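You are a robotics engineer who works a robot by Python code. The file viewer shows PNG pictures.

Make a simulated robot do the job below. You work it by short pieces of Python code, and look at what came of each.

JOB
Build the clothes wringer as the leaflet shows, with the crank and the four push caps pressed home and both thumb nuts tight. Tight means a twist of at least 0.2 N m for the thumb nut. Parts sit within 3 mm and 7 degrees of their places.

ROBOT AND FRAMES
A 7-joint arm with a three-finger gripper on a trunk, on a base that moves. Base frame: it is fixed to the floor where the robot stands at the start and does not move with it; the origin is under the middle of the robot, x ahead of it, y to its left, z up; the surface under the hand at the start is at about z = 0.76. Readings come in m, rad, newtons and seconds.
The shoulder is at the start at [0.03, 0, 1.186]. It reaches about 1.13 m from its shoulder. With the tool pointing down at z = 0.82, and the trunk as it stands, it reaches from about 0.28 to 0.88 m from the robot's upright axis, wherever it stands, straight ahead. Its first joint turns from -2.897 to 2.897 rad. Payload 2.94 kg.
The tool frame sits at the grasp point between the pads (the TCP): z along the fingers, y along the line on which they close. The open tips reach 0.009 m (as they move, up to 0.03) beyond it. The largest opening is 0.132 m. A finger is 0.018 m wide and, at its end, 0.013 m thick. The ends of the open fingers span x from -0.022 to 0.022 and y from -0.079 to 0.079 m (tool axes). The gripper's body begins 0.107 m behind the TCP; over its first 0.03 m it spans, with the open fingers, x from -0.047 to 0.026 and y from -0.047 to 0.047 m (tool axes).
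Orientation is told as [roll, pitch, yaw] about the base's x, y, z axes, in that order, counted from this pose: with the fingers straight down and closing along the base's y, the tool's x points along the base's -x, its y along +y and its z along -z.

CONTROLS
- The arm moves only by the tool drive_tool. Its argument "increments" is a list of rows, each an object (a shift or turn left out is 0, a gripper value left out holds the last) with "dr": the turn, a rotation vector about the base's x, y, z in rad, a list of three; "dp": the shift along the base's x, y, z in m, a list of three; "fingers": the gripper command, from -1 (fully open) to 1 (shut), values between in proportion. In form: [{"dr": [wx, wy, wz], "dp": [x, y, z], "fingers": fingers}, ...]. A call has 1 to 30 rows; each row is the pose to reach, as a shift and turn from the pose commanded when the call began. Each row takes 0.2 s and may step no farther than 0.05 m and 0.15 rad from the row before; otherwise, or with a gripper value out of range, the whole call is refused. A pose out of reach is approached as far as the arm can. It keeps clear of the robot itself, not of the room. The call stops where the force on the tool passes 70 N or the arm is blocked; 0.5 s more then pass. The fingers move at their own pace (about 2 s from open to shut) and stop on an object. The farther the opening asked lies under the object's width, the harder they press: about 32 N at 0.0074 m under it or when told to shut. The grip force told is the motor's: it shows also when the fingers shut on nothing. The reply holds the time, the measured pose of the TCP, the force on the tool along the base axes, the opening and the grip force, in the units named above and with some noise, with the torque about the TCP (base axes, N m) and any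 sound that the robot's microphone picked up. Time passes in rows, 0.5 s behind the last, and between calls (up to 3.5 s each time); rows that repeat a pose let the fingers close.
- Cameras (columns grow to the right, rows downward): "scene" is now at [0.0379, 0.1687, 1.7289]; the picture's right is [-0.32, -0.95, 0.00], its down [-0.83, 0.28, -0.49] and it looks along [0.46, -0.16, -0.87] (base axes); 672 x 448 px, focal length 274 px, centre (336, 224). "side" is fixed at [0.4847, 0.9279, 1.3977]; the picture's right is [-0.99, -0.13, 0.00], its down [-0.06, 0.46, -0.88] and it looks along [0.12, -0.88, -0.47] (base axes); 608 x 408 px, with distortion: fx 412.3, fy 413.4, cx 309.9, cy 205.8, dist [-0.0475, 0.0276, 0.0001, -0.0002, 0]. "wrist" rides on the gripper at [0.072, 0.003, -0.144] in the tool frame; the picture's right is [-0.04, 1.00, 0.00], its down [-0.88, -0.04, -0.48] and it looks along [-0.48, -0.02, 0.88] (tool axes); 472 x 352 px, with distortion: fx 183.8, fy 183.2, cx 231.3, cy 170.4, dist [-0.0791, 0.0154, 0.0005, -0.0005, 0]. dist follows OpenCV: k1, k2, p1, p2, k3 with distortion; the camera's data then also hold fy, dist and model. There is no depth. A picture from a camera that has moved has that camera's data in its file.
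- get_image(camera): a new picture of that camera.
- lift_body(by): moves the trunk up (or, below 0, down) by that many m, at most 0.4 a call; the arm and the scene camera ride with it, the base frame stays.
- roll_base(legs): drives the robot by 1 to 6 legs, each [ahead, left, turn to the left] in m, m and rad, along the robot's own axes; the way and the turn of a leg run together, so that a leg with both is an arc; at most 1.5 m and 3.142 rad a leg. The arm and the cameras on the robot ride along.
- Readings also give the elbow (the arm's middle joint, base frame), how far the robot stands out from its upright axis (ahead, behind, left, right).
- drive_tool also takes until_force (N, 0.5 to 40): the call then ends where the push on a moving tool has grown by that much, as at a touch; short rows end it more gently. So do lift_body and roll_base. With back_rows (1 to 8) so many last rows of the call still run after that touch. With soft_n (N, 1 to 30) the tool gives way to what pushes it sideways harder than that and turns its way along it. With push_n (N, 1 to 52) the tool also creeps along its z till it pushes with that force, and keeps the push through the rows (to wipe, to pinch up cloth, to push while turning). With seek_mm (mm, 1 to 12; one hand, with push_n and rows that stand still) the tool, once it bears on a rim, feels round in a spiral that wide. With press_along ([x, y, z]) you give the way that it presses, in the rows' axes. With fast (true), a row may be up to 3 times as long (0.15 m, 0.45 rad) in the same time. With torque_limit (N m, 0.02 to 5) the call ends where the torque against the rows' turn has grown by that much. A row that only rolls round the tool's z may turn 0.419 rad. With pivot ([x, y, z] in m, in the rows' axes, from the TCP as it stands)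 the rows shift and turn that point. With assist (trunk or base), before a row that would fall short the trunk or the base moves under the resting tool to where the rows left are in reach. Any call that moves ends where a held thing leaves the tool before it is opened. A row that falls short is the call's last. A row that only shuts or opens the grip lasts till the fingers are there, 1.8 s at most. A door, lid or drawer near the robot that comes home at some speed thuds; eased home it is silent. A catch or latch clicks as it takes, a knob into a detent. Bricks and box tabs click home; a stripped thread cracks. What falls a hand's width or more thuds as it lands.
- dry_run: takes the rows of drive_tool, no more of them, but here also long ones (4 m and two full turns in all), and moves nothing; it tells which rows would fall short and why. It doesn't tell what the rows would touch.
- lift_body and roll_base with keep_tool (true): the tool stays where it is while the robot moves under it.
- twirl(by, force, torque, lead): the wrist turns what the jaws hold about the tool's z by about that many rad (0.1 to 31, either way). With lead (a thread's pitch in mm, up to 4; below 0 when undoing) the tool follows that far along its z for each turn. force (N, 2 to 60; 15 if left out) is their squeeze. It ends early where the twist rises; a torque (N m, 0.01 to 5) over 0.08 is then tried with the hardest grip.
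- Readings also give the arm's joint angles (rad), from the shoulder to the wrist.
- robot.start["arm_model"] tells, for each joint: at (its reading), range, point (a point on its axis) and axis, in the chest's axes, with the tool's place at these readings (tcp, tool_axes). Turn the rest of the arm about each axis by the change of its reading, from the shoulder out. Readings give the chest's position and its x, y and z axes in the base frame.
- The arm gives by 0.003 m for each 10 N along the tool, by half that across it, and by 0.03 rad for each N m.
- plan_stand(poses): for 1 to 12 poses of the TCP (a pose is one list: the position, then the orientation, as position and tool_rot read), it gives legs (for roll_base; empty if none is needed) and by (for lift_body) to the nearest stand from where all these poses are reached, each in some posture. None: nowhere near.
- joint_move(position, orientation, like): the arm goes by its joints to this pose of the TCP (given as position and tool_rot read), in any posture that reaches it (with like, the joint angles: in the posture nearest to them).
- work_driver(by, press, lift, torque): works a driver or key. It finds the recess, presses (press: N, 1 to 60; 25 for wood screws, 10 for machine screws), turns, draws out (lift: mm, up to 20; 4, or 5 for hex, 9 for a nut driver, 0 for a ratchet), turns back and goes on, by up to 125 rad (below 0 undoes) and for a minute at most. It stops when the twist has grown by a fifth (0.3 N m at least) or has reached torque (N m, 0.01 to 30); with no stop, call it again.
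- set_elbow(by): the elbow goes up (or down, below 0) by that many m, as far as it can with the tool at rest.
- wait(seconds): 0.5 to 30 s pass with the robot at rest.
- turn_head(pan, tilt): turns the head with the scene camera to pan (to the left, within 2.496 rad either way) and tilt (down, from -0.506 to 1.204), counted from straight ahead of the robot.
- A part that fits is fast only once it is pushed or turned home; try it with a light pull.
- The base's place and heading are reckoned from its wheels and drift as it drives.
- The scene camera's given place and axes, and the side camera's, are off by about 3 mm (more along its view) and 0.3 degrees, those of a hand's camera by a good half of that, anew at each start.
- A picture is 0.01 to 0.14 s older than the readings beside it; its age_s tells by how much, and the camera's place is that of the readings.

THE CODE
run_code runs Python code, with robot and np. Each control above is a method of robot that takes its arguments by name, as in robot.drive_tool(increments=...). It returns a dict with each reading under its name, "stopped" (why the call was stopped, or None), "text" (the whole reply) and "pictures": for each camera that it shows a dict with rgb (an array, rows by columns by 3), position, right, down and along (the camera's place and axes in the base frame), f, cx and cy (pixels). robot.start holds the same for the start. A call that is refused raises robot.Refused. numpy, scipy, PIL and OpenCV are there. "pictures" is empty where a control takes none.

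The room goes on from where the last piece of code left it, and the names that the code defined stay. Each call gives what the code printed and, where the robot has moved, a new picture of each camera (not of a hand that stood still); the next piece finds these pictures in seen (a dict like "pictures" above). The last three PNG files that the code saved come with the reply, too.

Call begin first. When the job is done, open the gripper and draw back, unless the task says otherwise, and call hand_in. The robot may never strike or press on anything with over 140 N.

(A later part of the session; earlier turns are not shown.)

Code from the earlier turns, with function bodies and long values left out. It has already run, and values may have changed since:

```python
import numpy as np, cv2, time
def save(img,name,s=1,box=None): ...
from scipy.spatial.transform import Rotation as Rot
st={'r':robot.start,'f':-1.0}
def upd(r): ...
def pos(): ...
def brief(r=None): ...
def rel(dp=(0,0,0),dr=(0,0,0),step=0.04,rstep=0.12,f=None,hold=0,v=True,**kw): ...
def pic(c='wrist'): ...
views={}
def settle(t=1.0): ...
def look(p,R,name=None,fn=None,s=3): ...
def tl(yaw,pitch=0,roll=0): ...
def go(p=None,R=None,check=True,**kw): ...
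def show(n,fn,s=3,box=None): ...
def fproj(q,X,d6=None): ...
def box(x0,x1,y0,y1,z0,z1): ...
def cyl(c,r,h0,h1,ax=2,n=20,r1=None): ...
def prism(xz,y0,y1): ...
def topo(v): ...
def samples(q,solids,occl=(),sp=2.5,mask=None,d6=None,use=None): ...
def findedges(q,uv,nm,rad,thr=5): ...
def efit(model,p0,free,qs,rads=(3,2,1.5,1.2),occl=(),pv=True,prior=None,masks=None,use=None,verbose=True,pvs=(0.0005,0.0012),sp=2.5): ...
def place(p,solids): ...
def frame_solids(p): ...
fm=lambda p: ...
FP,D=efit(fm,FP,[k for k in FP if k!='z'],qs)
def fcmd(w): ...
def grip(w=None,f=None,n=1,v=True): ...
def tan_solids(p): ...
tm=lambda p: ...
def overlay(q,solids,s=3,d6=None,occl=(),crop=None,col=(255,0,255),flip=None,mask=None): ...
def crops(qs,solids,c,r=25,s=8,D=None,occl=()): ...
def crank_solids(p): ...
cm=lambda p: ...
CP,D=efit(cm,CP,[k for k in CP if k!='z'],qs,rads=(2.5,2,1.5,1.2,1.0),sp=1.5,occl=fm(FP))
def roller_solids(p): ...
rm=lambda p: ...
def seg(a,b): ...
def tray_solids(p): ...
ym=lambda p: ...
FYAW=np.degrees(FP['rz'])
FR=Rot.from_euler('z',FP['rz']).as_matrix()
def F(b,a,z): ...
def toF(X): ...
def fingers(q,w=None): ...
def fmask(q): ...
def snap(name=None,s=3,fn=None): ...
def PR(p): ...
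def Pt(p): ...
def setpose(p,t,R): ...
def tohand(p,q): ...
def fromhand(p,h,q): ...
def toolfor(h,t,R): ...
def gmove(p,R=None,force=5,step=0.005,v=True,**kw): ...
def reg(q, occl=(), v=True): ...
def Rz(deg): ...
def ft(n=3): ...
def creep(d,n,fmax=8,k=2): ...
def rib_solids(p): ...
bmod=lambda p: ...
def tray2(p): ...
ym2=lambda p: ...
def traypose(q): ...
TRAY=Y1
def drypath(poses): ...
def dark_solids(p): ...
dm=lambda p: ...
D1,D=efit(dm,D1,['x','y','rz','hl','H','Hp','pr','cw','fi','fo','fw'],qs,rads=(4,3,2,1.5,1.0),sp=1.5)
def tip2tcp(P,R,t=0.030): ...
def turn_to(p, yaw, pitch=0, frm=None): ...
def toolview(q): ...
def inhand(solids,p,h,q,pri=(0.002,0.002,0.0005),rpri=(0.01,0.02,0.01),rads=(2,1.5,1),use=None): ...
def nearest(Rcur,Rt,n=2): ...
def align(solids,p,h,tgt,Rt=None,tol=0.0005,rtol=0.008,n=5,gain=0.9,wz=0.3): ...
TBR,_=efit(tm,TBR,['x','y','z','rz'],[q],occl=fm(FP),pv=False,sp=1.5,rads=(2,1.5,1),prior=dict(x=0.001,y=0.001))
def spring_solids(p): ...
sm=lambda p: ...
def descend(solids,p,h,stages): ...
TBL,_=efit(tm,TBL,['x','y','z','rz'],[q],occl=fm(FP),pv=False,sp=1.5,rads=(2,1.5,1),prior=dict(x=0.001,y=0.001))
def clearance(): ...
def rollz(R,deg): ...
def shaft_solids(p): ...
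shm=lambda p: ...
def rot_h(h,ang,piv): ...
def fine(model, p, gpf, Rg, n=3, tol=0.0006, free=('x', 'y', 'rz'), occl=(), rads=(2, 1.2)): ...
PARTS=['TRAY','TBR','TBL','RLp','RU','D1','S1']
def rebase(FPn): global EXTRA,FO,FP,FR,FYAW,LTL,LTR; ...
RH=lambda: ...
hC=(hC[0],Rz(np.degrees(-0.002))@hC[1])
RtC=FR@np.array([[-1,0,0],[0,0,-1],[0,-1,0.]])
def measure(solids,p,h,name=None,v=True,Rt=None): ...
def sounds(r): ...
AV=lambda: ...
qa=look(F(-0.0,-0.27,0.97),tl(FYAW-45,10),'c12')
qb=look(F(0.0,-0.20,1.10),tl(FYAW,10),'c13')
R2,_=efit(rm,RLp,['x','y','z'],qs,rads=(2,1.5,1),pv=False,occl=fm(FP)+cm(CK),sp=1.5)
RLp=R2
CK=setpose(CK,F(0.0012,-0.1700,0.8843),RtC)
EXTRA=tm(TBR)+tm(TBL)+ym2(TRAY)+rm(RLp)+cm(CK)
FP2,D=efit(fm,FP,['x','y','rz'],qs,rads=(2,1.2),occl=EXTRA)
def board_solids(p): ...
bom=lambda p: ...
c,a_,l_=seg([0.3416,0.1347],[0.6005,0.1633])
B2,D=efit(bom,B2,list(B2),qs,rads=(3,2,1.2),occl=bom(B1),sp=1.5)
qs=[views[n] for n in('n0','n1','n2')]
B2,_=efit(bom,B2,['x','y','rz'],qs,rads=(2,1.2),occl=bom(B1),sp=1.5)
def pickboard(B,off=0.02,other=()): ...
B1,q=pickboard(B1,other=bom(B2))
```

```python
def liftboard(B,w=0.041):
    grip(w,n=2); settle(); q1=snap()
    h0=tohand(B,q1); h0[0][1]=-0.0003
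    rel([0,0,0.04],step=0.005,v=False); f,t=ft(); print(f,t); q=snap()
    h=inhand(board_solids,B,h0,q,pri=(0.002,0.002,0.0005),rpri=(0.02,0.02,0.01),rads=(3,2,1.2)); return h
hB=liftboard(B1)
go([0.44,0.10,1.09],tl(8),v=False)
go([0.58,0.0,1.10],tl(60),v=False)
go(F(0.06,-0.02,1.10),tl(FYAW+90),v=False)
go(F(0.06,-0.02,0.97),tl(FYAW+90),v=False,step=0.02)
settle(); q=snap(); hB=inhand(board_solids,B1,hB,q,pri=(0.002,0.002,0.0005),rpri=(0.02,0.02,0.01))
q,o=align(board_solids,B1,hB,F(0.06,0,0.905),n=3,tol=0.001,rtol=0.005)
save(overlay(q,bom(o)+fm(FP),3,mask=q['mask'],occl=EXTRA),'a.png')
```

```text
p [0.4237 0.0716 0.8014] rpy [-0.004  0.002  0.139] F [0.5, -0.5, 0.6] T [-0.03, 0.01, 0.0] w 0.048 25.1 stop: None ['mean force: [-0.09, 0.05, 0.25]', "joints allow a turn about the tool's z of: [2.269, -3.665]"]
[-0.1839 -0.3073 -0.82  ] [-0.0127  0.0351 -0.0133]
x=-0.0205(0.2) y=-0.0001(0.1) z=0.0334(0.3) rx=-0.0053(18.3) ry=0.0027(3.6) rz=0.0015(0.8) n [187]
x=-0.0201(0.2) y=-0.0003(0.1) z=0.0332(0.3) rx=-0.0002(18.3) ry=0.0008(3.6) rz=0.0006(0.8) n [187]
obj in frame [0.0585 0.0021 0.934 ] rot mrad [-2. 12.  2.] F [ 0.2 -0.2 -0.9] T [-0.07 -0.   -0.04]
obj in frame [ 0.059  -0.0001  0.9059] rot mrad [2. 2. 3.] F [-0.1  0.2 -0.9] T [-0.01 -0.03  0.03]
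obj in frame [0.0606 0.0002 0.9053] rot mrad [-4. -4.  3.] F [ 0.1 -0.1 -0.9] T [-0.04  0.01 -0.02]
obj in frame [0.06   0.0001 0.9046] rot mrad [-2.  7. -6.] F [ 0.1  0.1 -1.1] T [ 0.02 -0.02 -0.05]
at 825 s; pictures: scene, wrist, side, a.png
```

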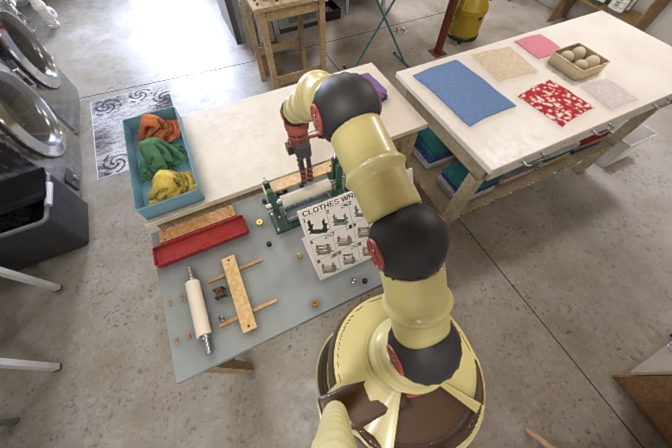

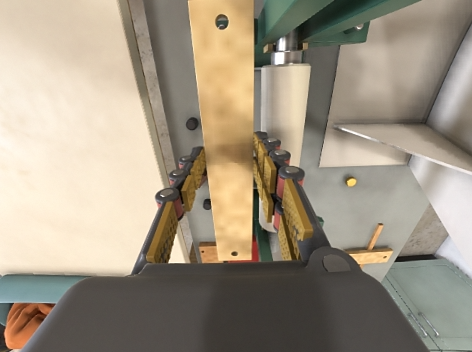

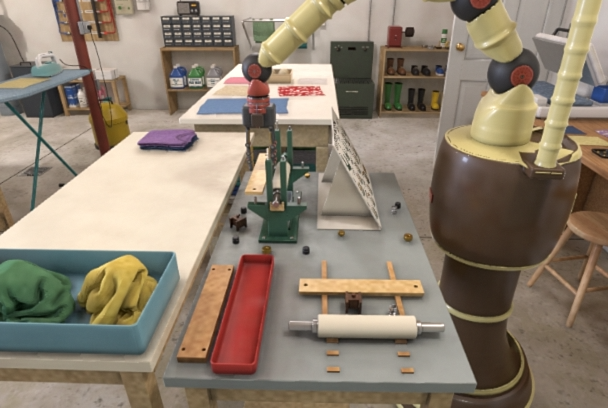

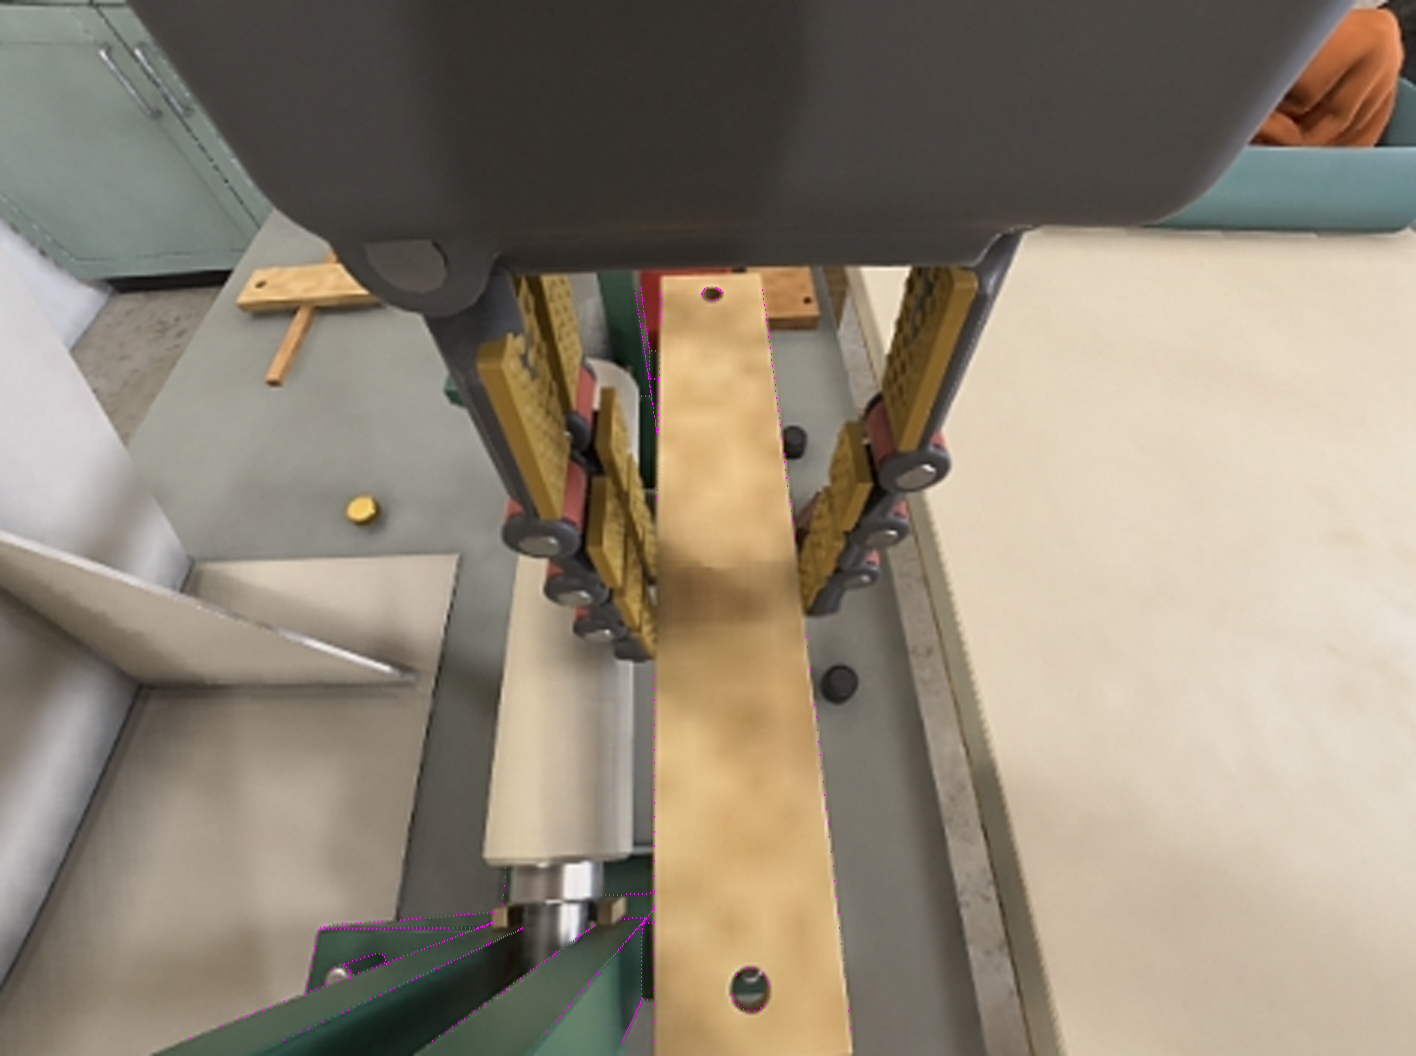

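```python
def holes(o,hy=0.13): return [toF(Pt(o)+PR(o)@[0,s*hy,0]) for s in(1,-1)]
def trim(solids,p,h,tgt,n=10,tol=0.00055,hy=0.13):
    tgt=np.array(tgt)
    for i in range(n+1):
        q,o=measure(solids,p,h)
        H_=holes(o,hy); E=[H_[k][:2]-(tgt[:2]+[0,s*hy*np.sign(H_[0][1]-H_[1][1])]) for k,s in enumerate((1,-1))]
        if max(np.linalg.norm(e) for e in E)<tol or i==n: print('hole err mm',(np.array(E)*1000).round(2)); break
        d=tgt-toF(Pt(o)); d[2]=0
        yaw=Rot.from_matrix(nearest(PR(o),FR)@PR(o).T).as_rotvec()[2]
        dy=0 if abs(yaw)<0.0025 else np.sign(yaw)*max(0.0008,(abs(yaw)-0.005)*0.9)
        d=d*0.5*(np.abs(d)>0.00025)
        rel(FR@d,[0,0,dy],v=False)
    return q,o
rel([0,0,0.896-o['z']],v=False,step=0.003,until_force=3)
q,o=trim(board_solids,B1,hB,[0.06,0,0.896])
save(crops([q],bom(o)+fm(FP),F(0.06,-0.13,0.90),r=25,s=10),'a.png')
```

```text
obj in frame [ 0.0588 -0.0007  0.8969] rot mrad [-1.  6. -5.] F [ 0.1 -0.2 -0.8] T [-0.05 -0.    0.03]
obj in frame [0.0599 0.0001 0.8962] rot mrad [-2.  7. -5.] F [ 0.   0.  -0.9] T [-0.04 -0.03  0.01]
obj in frame [0.06   0.     0.8962] rot mrad [-3.  7. -5.] F [ 0.  -0.  -0.8] T [-0.07  0.04 -0.01]
obj in frame [0.06   0.     0.8962] rot mrad [-2.  7. -5.] F [ 0.3 -0.1 -1.1] T [-0.01 -0.02  0.01]
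obj in frame [0.0599 0.     0.8962] rot mrad [-2.  7. -5.] F [-0.1 -0.2 -0.8] T [-0.03  0.04  0.03]
obj in frame [ 0.0596 -0.0005  0.897 ] rot mrad [5. 3. 2.] F [ 0.1  0.1 -1.1] T [-0.02  0.02 -0.02]
obj in frame [ 0.0596 -0.0005  0.897 ] rot mrad [5. 3. 2.] F [ 0.3 -0.3 -0.6] T [-0.02 -0.04  0.  ]
obj in frame [0.0598 0.0008 0.8966] rot mrad [5. 3. 3.] F [-0.2  0.2 -0.9] T [0. 0. 0.]
obj in frame [0.0597 0.0008 0.8966] rot mrad [5. 3. 3.] F [-0.2  0.1 -0.7] T [-0.02 -0.01  0.  ]
obj in frame [ 0.0602 -0.0003  0.8964] rot mrad [5. 2. 3.] F [-0.   0.1 -1.2] T [-0.02  0.04  0.01]
obj in frame [ 0.0602 -0.0003  0.8964] rot mrad [5. 2. 3.] F [ 0.  -0.1 -0.9] T [-0.02  0.   -0.01]
hole err mm [[-0.24 -0.26]
 [ 0.59 -0.26]]
at 839 s; pictures: scene, wrist, side, a.png
```

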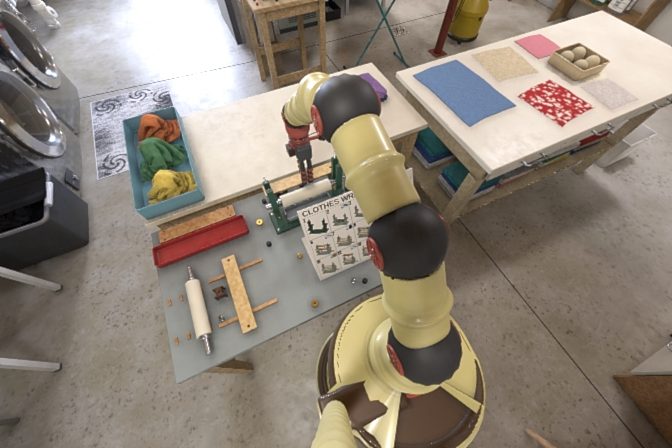

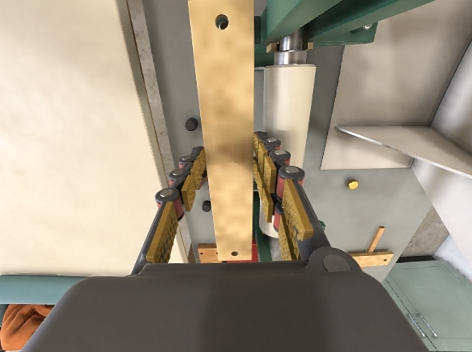

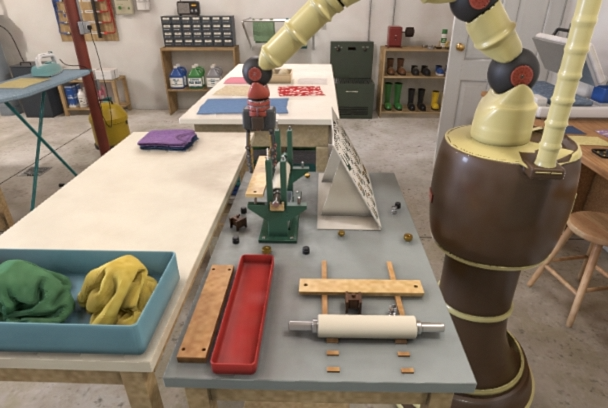

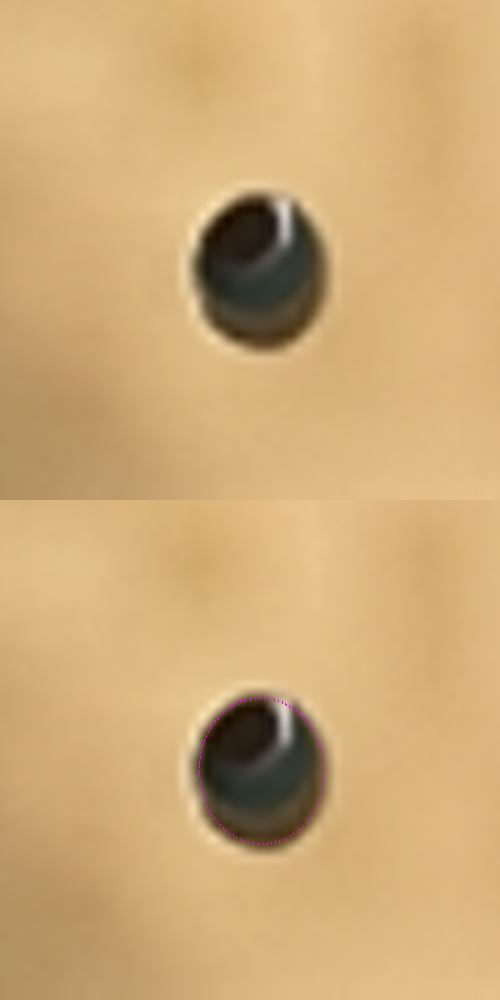

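```python
rel(FR@[-0.0003,0,0],v=False)
for z in(0.890,0.885,0.880,0.875,0.871):
    ok,q,o=descend(board_solids,B1,hB,[(z,0.001,5)])
    if not ok: break
print(ft())
save(overlay(q,bom(o)+fm(FP),3,mask=q['mask'],occl=EXTRA),'a.png')
```

```text
obj in frame [0.0604 0.0001 0.8911] rot mrad [5. 2. 2.] F [-0.5 -0.1 -0.6] T [-0.02  0.   -0.01]
obj in frame [0.0609 0.0001 0.8843] rot mrad [4. 3. 2.] F [-0.2 -0.1 -0.8] T [-0.01  0.01 -0.03]
obj in frame [ 0.0606 -0.0003  0.8799] rot mrad [4. 4. 2.] F [ 1.4 -0.4  1.1] T [-0.06  0.03  0.  ]
obj in frame [ 0.061  -0.0004  0.8785] rot mrad [4. 4. 1.] F [2.9 0.2 4.7] T [-0.02  0.16 -0.03]
p [ 0.7869 -0.1991  0.9121] rpy [-0.007  0.002  1.686] F [1.2, -0.9, 3.4] T [-0.08, 0.16, -0.01] w 0.048 24.7 stop: stopped in row 5: the force on the tool changed by as much as was asked; the commanded pose now lies on the row's line, as far along as the tool got ["joints allow a turn about the tool's z of: [4.538, -1.396]", "stopped in row 5: the force on the tool changed by as much as was asked; the commanded pose now lies on the row's line, as far along as the tool got"]
obj in frame [ 0.061  -0.0002  0.8784] rot mrad [-1.  1.  1.] F [ 2.2 -1.7  2.6] T [-0.05  0.09  0.04]
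(array([ 2.3086, -1.5439,  2.82  ]), array([-0.0561,  0.0939,  0.0233]))
at 853 s; pictures: scene, wrist, side, a.png
```

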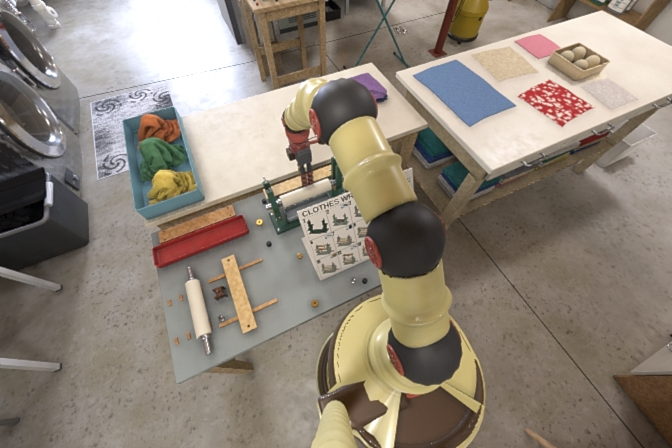

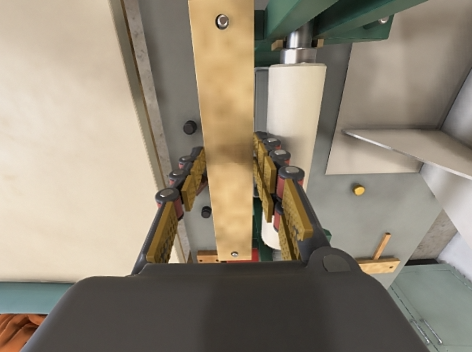

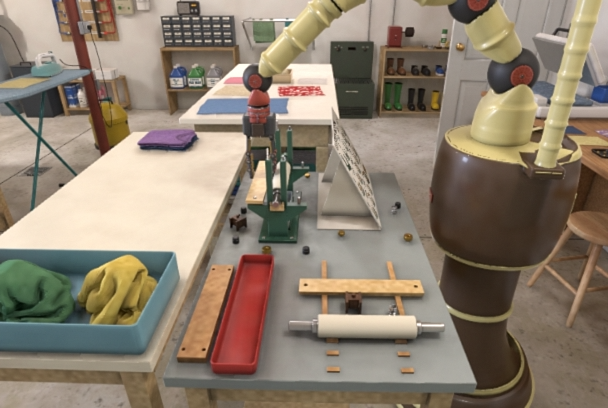

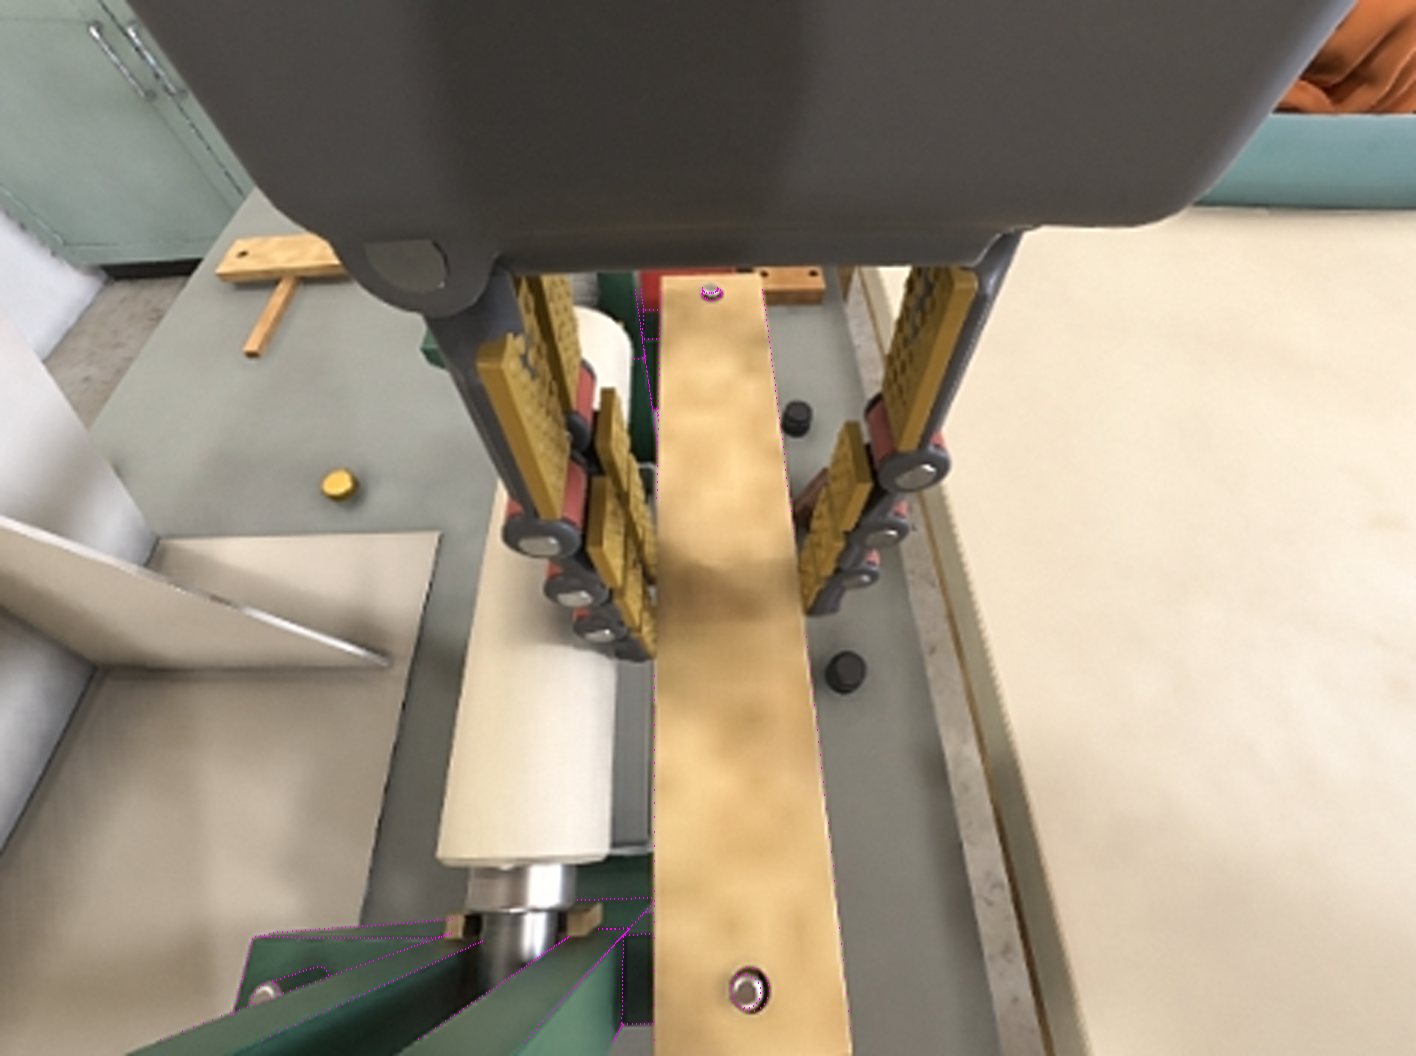

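```python
rel([0,0,0.005],step=0.002); print(ft(2))
grip(0.051,n=2)
rel([0,0,0.03],step=0.003,until_force=8); rel([0,0,0.05],v=False)
grip(0.09,v=False)
q=look(F(0.02,0.0,1.0),tl(FYAW+90,5),'n5'); 
BR=setpose(B1,F(0.06,0,0.871),FR)
q=reg(q,occl=EXTRA+bom(BR))
BR,_=efit(bom,BR,['x','y','z','rx','rz'],[q],pv=False,rads=(3,2,1.2),occl=fm(FP)+EXTRA); print(toF(Pt(BR)),BR['rz']-FP['rz'])
save(overlay(q,bom(BR)+fm(FP),3,mask=q['mask'],occl=EXTRA),'a.png')
s_=pic('side'); save(s_['rgb'],'b.png',8,(230,130,330,250))
```

```text
p [ 0.7854 -0.1972  0.9146] rpy [-0.012 -0.002  1.684] F [0.6, 0.4, -1.1] T [0.04, 0.01, 0.12] w 0.048 25.2 stop: None ["joints allow a turn about the tool's z of: [4.538, -1.396]"]
(array([-0.125 , -0.0356, -1.115 ]), array([-0.0175,  0.0222,  0.02  ]))
p [ 0.7855 -0.1986  0.9151] rpy [-0.012  0.     1.684] F [2.1, 0.1, 0.2] T [0.0, -0.02, 0.01] w 0.0508 0.0 stop: None ['mean force: [1.01, 0.2, -0.17]', "joints allow a turn about the tool's z of: [4.538, -1.396]"]
p [ 0.7866 -0.1983  0.9458] rpy [-0.01   0.     1.684] F [-0.7, -0.6, 0.1] T [-0.02, 0.05, 0.01] w 0.051 0.2 stop: None ["joints allow a turn about the tool's z of: [4.538, -1.396]"]
reg dTCP mm [ 0.5 -0.5  0.2] mrad [-0.4 -1.6  0.5]
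x=0.7841(0.2) y=-0.1787(0.4) z=0.8713(0.6) rx=0.0019(8.9) rz=0.1116(1.7) n [308]
[0.0603 0.0004 0.8713] -0.005613944146074246
at 863 s; pictures: scene, wrist, side, a.png, b.png
```

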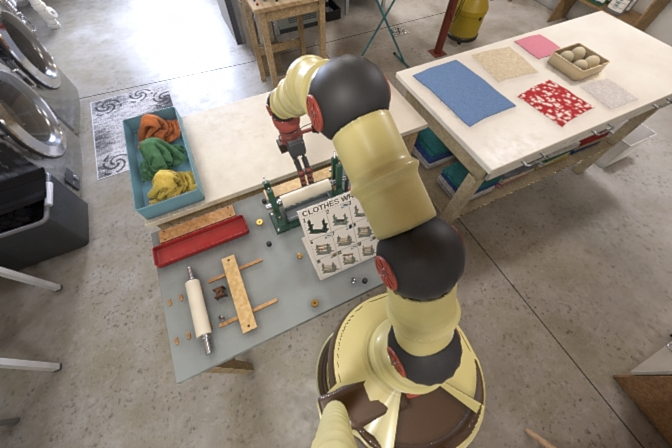

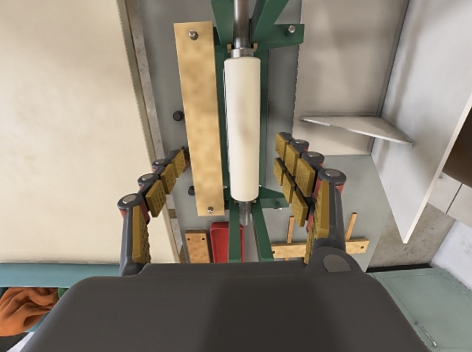

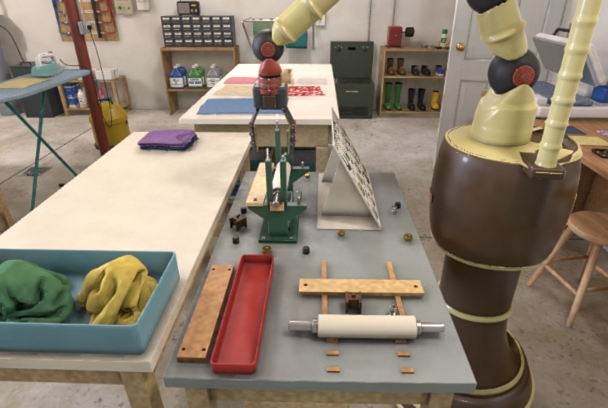

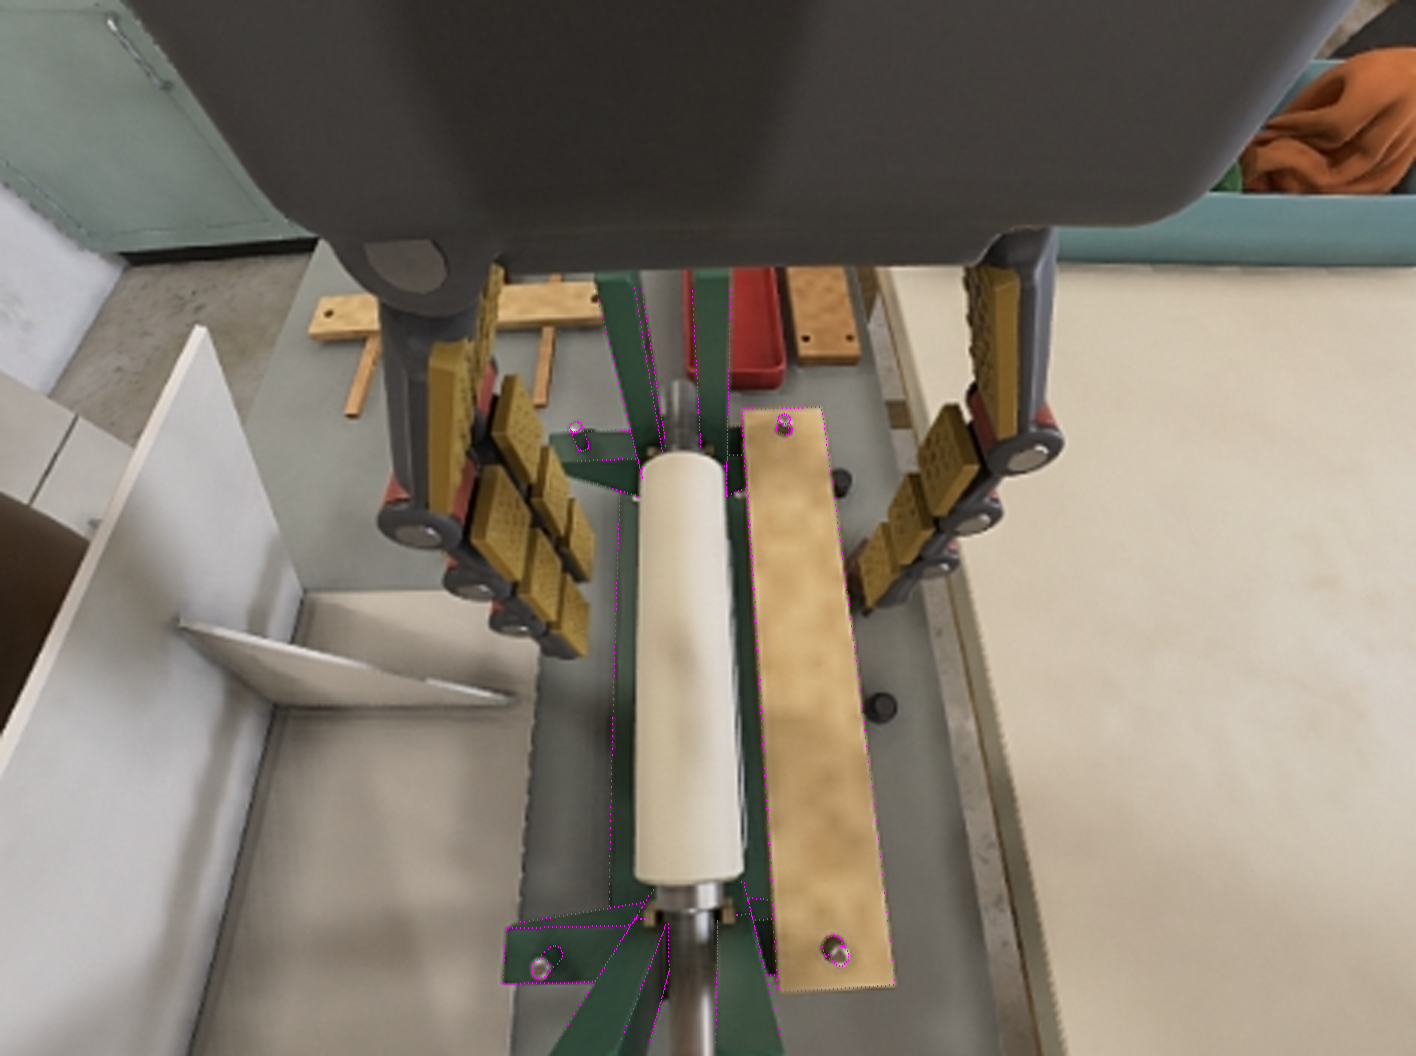

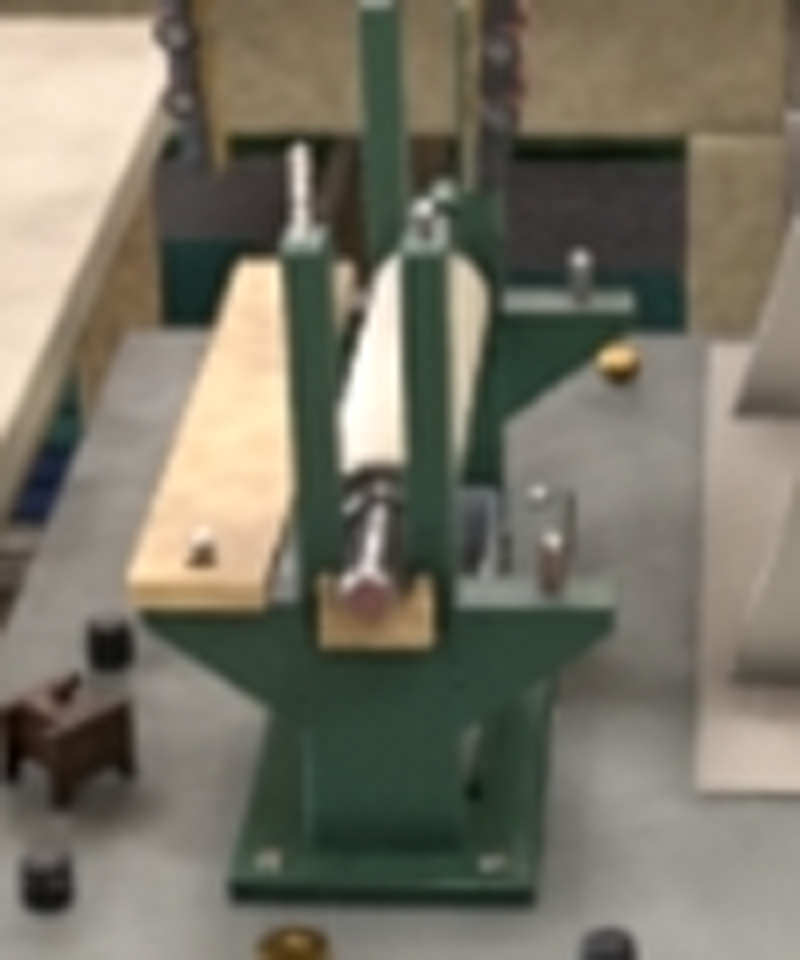

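```python
PARTS+=['BR']; EXTRA+=bom(BR)[:1]
go(F(0,0,1.10),tl(FYAW+90),v=False)
go([0.50,0.10,1.10],tl(20),v=False)
go([0.445,0.145,0.90],tl(7),v=False)
B2,q=pickboard(B2,off=0.027)
save(overlay(q,bom(B2)+dm(D1),3,mask=q['mask']),'a.png')
```

```text
err mm [ -0.9   0.8 -27.4] mrad [-0.  2.  7.]
err mm [-0.6 -1.2  0.7] mrad [0. 2. 7.]
err mm [ -0.6  -1.2 -11.3] mrad [0. 2. 7.]
err mm [-0.5  0.1 -1.7] mrad [1. 2. 7.]
err mm [ 0.1 -0.1  0.8] mrad [1. 3. 7.]
at 882 s; pictures: scene, wrist, side, a.png
```

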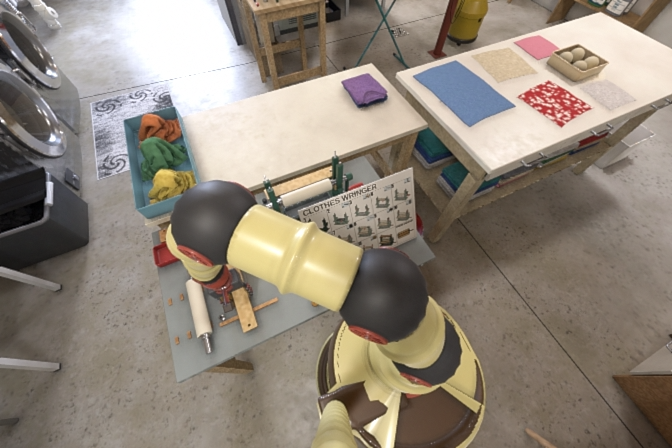

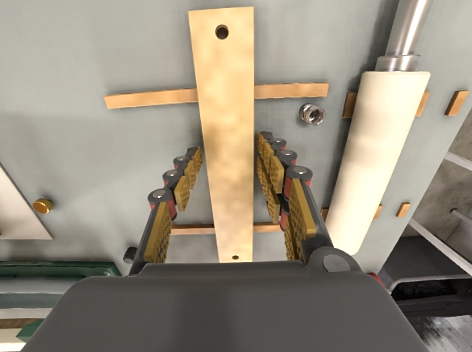

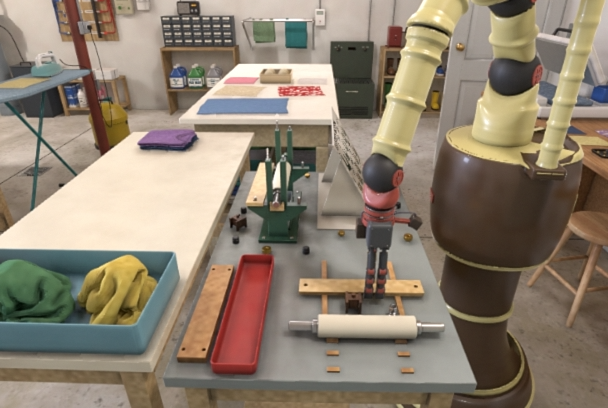

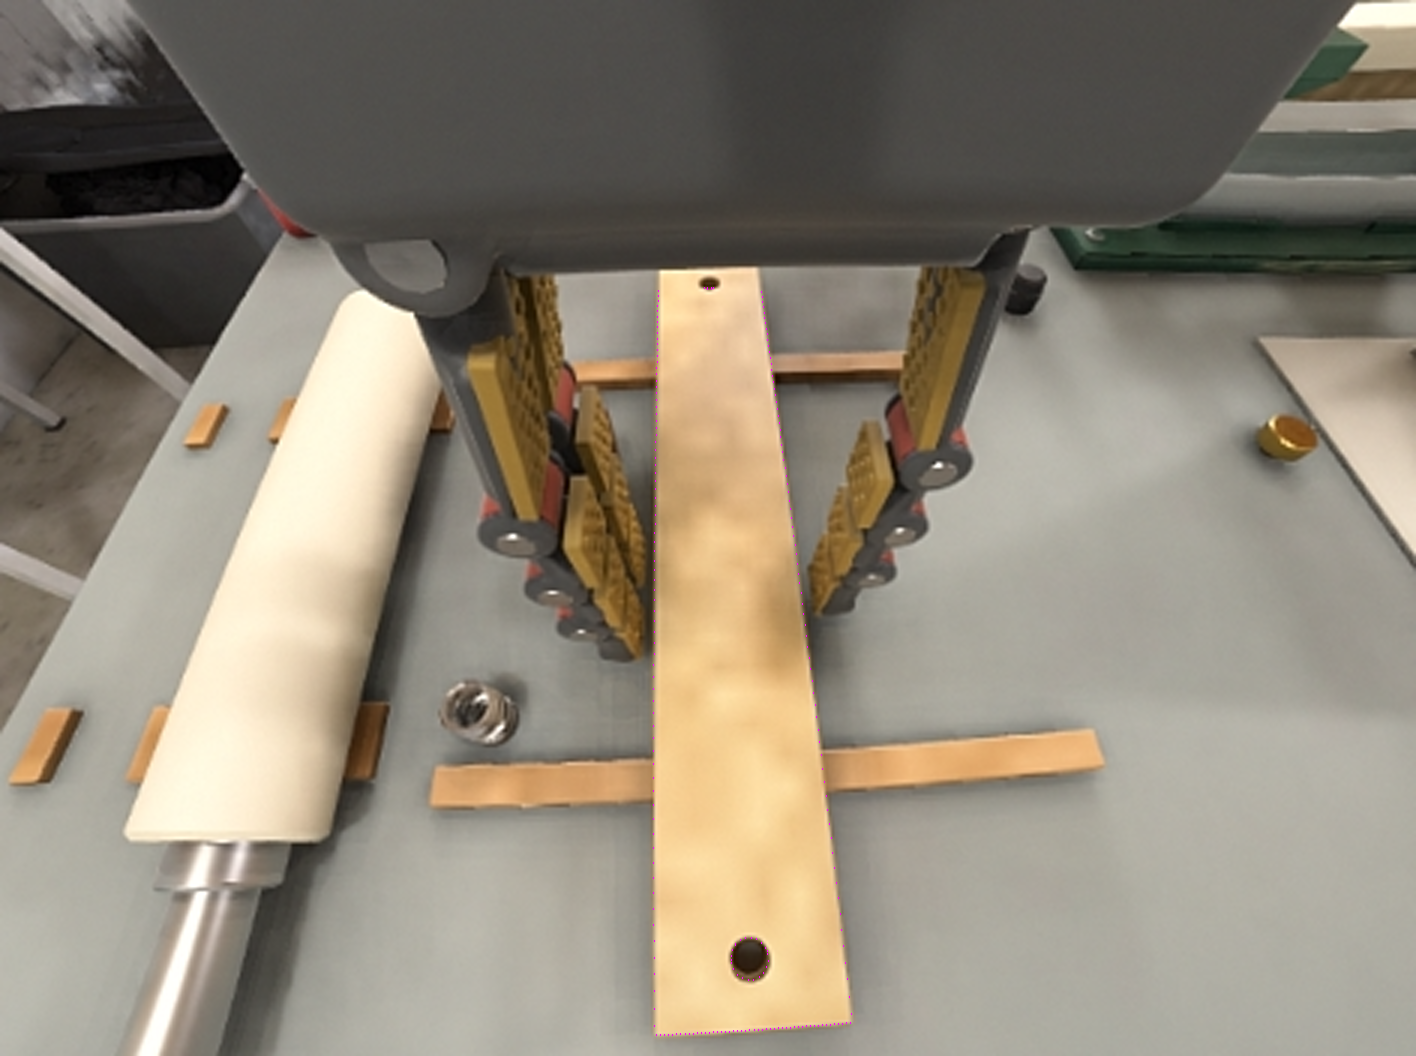

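```python
print(pos(), B2)
```

```text
[0.4412 0.1457 0.7993] {'x': np.float64(0.4681815756005127), 'y': np.float64(0.14886678003540904), 'z': 0.768, 'rz': np.float64(-1.453198500934621), 'w': 0.024, 'l': 0.145, 'h': 0.0093, 'hx': 0, 'hy': 0.13, 'hr': 0.0047}
at 882 s; pictures: none, as the robot has not moved
```

```python
hB=liftboard(B2); print(hB)
go([0.44,0.12,1.09],tl(8),v=False)
go([0.58,0,1.10],tl(60),v=False)
go(F(-0.06,-0.027,1.10),tl(FYAW+90),v=False)
go(F(-0.06,-0.027,0.97),tl(FYAW+90),v=False)
settle(); q=snap()
hB=inhand(board_solids,B2,hB,q,pri=(0.002,0.002,0.0005),rpri=(0.02,0.02,0.01))
q,o=measure(board_solids,B2,hB)
save(overlay(q,place(o,board_solids(B2))+fm(FP),3),'a.png',1)
```

```text
p [0.4413 0.146  0.7995] rpy [-0.001 -0.002  0.11 ] F [-0.5, 0.7, -0.5] T [0.04, -0.06, 0.0] w 0.0478 27.8 stop: None ['mean force: [-0.1, -0.12, 0.07]', "joints allow a turn about the tool's z of: [2.269, -3.665]"]
[-0.0251 -0.0138 -0.8367] [0.0304 0.03   0.0067]
x=-0.0275(0.2) y=-0.0002(0.1) z=0.0321(0.3) rx=-0.0106(15.1) ry=0.0004(4.1) rz=0.0049(1.0) n [205]
(array([-0.0275, -0.0002,  0.0321]), array([[-0.004 , -1.    , -0.001 ],
       [-0.9999,  0.004 , -0.0119],
       [ 0.0119,  0.001 , -0.9999]]))
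x=-0.0275(0.2) y=-0.0002(0.1) z=0.0319(0.3) rx=-0.0005(14.8) ry=0.0017(3.8) rz=0.0006(0.9) n [205]
obj in frame [-0.0607  0.0016  0.9364] rot mrad [-8. 13.  9.] F [-0.2 -0.3 -0.8] T [-0.03 -0.01  0.01]
at 896 s; pictures: scene, wrist, side, a.png
```

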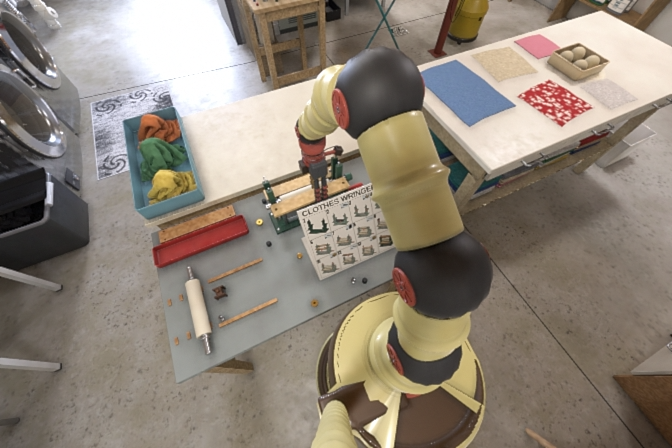

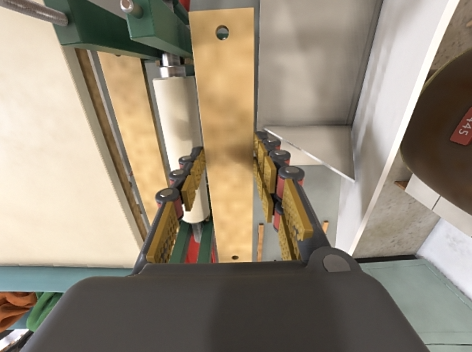

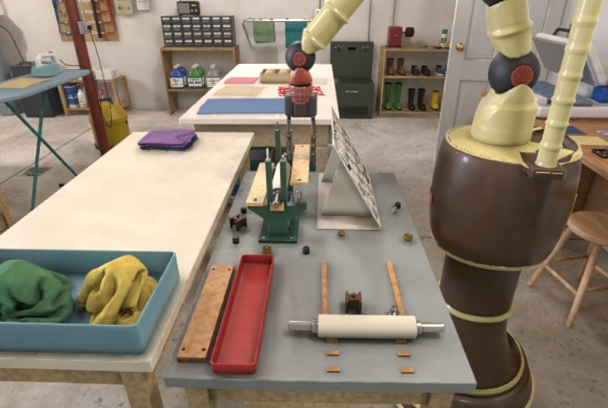

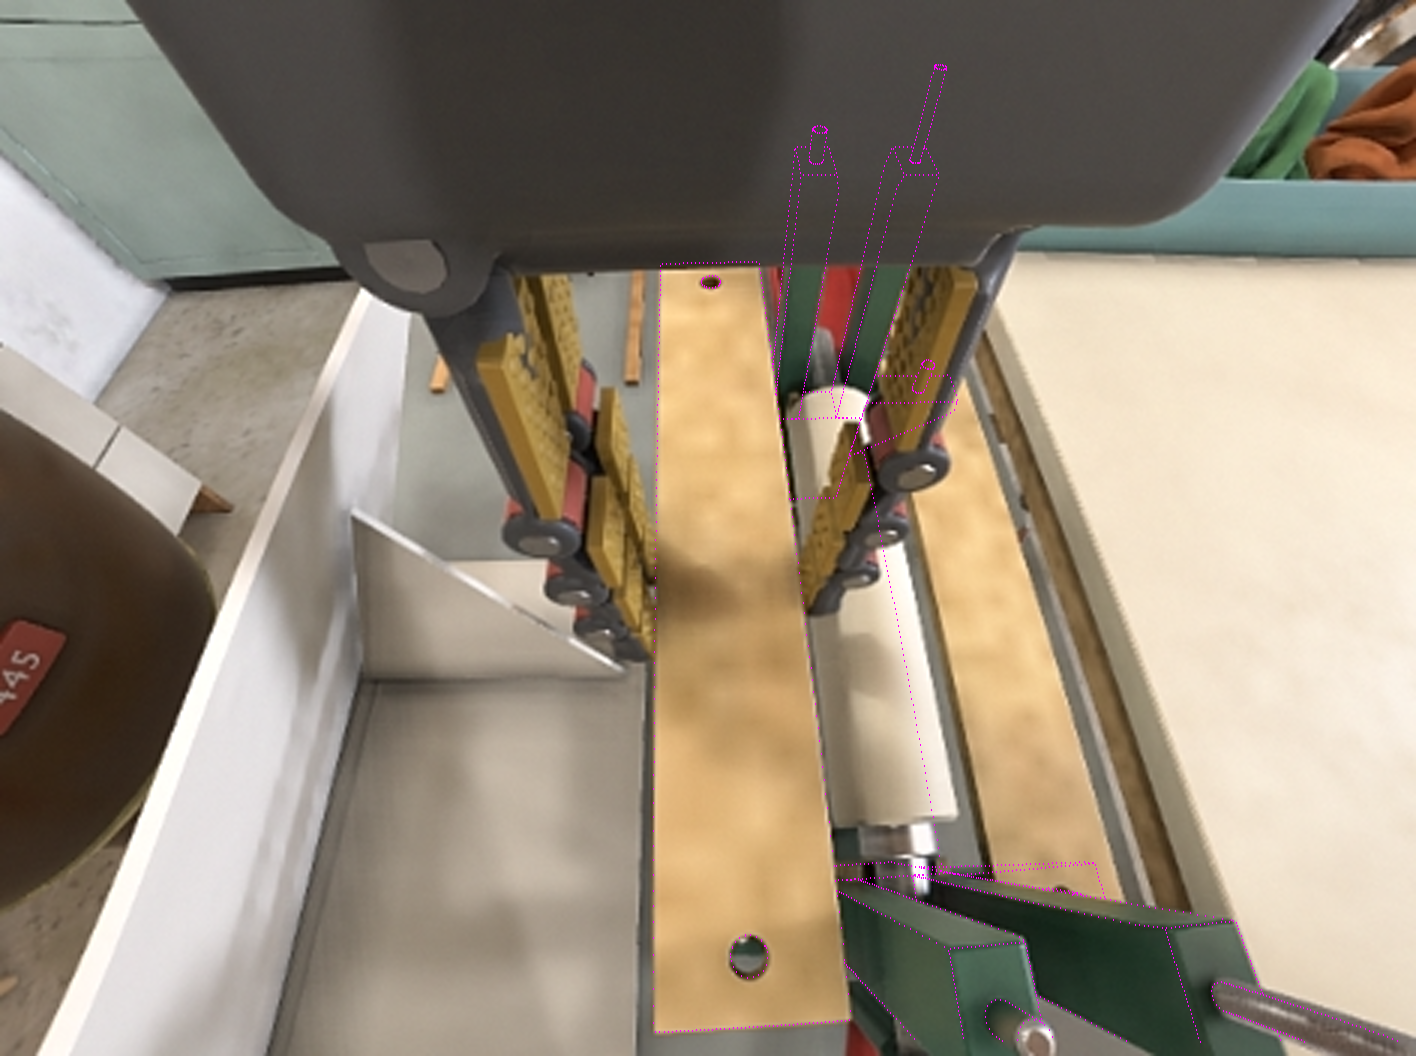

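```python
st['Rt']=None
q,o=align(board_solids,B2,hB,F(-0.06,0,0.905),n=3,tol=0.001,rtol=0.005)
ok,q,o=descend(board_solids,B2,hB,[(0.896,0.003,3)])
q,o=trim(board_solids,B2,hB,[-0.06,0,0.896])
save(overlay(q,place(o,board_solids(B2))+fm(FP),3),'a.png',1)
```

```text
obj in frame [-0.0607  0.0017  0.9364] rot mrad [-8. 13.  9.] F [-0.1  0.1 -0.9] T [-0.02  0.02 -0.02]
obj in frame [-0.0594 -0.0003  0.9058] rot mrad [ 6. -2. -5.] F [-0.1 -0.3 -0.9] T [-0.04  0.    0.  ]
obj in frame [-0.0602 -0.0007  0.9048] rot mrad [ 1. -8.  5.] F [ 0.1 -0.1 -1. ] T [ 0.03 -0.02  0.01]
obj in frame [-0.0608 -0.0004  0.905 ] rot mrad [-5.  5.  4.] F [-0.   0.1 -0.7] T [-0.03 -0.02 -0.01]
obj in frame [-0.0606 -0.0007  0.8966] rot mrad [-4.  5.  4.] F [ 0.1  0.1 -0.7] T [-0.02 -0.01  0.02]
obj in frame [-0.0606 -0.0008  0.8966] rot mrad [-4.  6.  5.] F [-0.2 -0.3 -0.8] T [-0.06 -0.    0.  ]
obj in frame [-0.0607 -0.0003  0.896 ] rot mrad [-5.  6. -5.] F [-0.1 -0.1 -0.6] T [0.03 0.01 0.  ]
obj in frame [-0.0594  0.0004  0.8959] rot mrad [-5.  6. -5.] F [ 0.2  0.1 -0.7] T [-0.02 -0.01  0.01]
obj in frame [-0.0603  0.0001  0.8943] rot mrad [-6.  6. -6.] F [-0.   0.2 -1.1] T [-0.02  0.02 -0.01]
obj in frame [-0.0603  0.0001  0.8943] rot mrad [-6.  6. -6.] F [ 0.   0.1 -1.1] T [-0.05 -0.02  0.  ]
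obj in frame [-0.0595 -0.0002  0.8967] rot mrad [-1.  5.  3.] F [ 0.3 -0.2 -1. ] T [-0.02 -0.05  0.01]
obj in frame [-0.0595 -0.0002  0.8967] rot mrad [-0.  5.  3.] F [-0.1  0.1 -1. ] T [-0.02 -0.01  0.  ]
obj in frame [-0.0595 -0.0002  0.8967] rot mrad [-0.  5.  3.] F [ 0.2  0.2 -1.2] T [-0.03 -0.05  0.01]
obj in frame [-0.0593  0.0002  0.8959] rot mrad [-1.  6. -6.] F [ 0.  -0.2 -0.9] T [-0.   -0.02  0.  ]
obj in frame [-0.0606  0.001   0.8941] rot mrad [-2.  6. -6.] F [ 0.2 -0.2 -0.9] T [ 0.02  0.01 -0.02]
obj in frame [-0.0603 -0.0002  0.8961] rot mrad [-1.  5. -5.] F [ 0.1 -0.1 -0.6] T [-0.06 -0.03  0.01]
hole err mm [[ 0.33 -0.2 ]
 [-0.89 -0.2 ]]
at 916 s; pictures: scene, wrist, side, a.png
```

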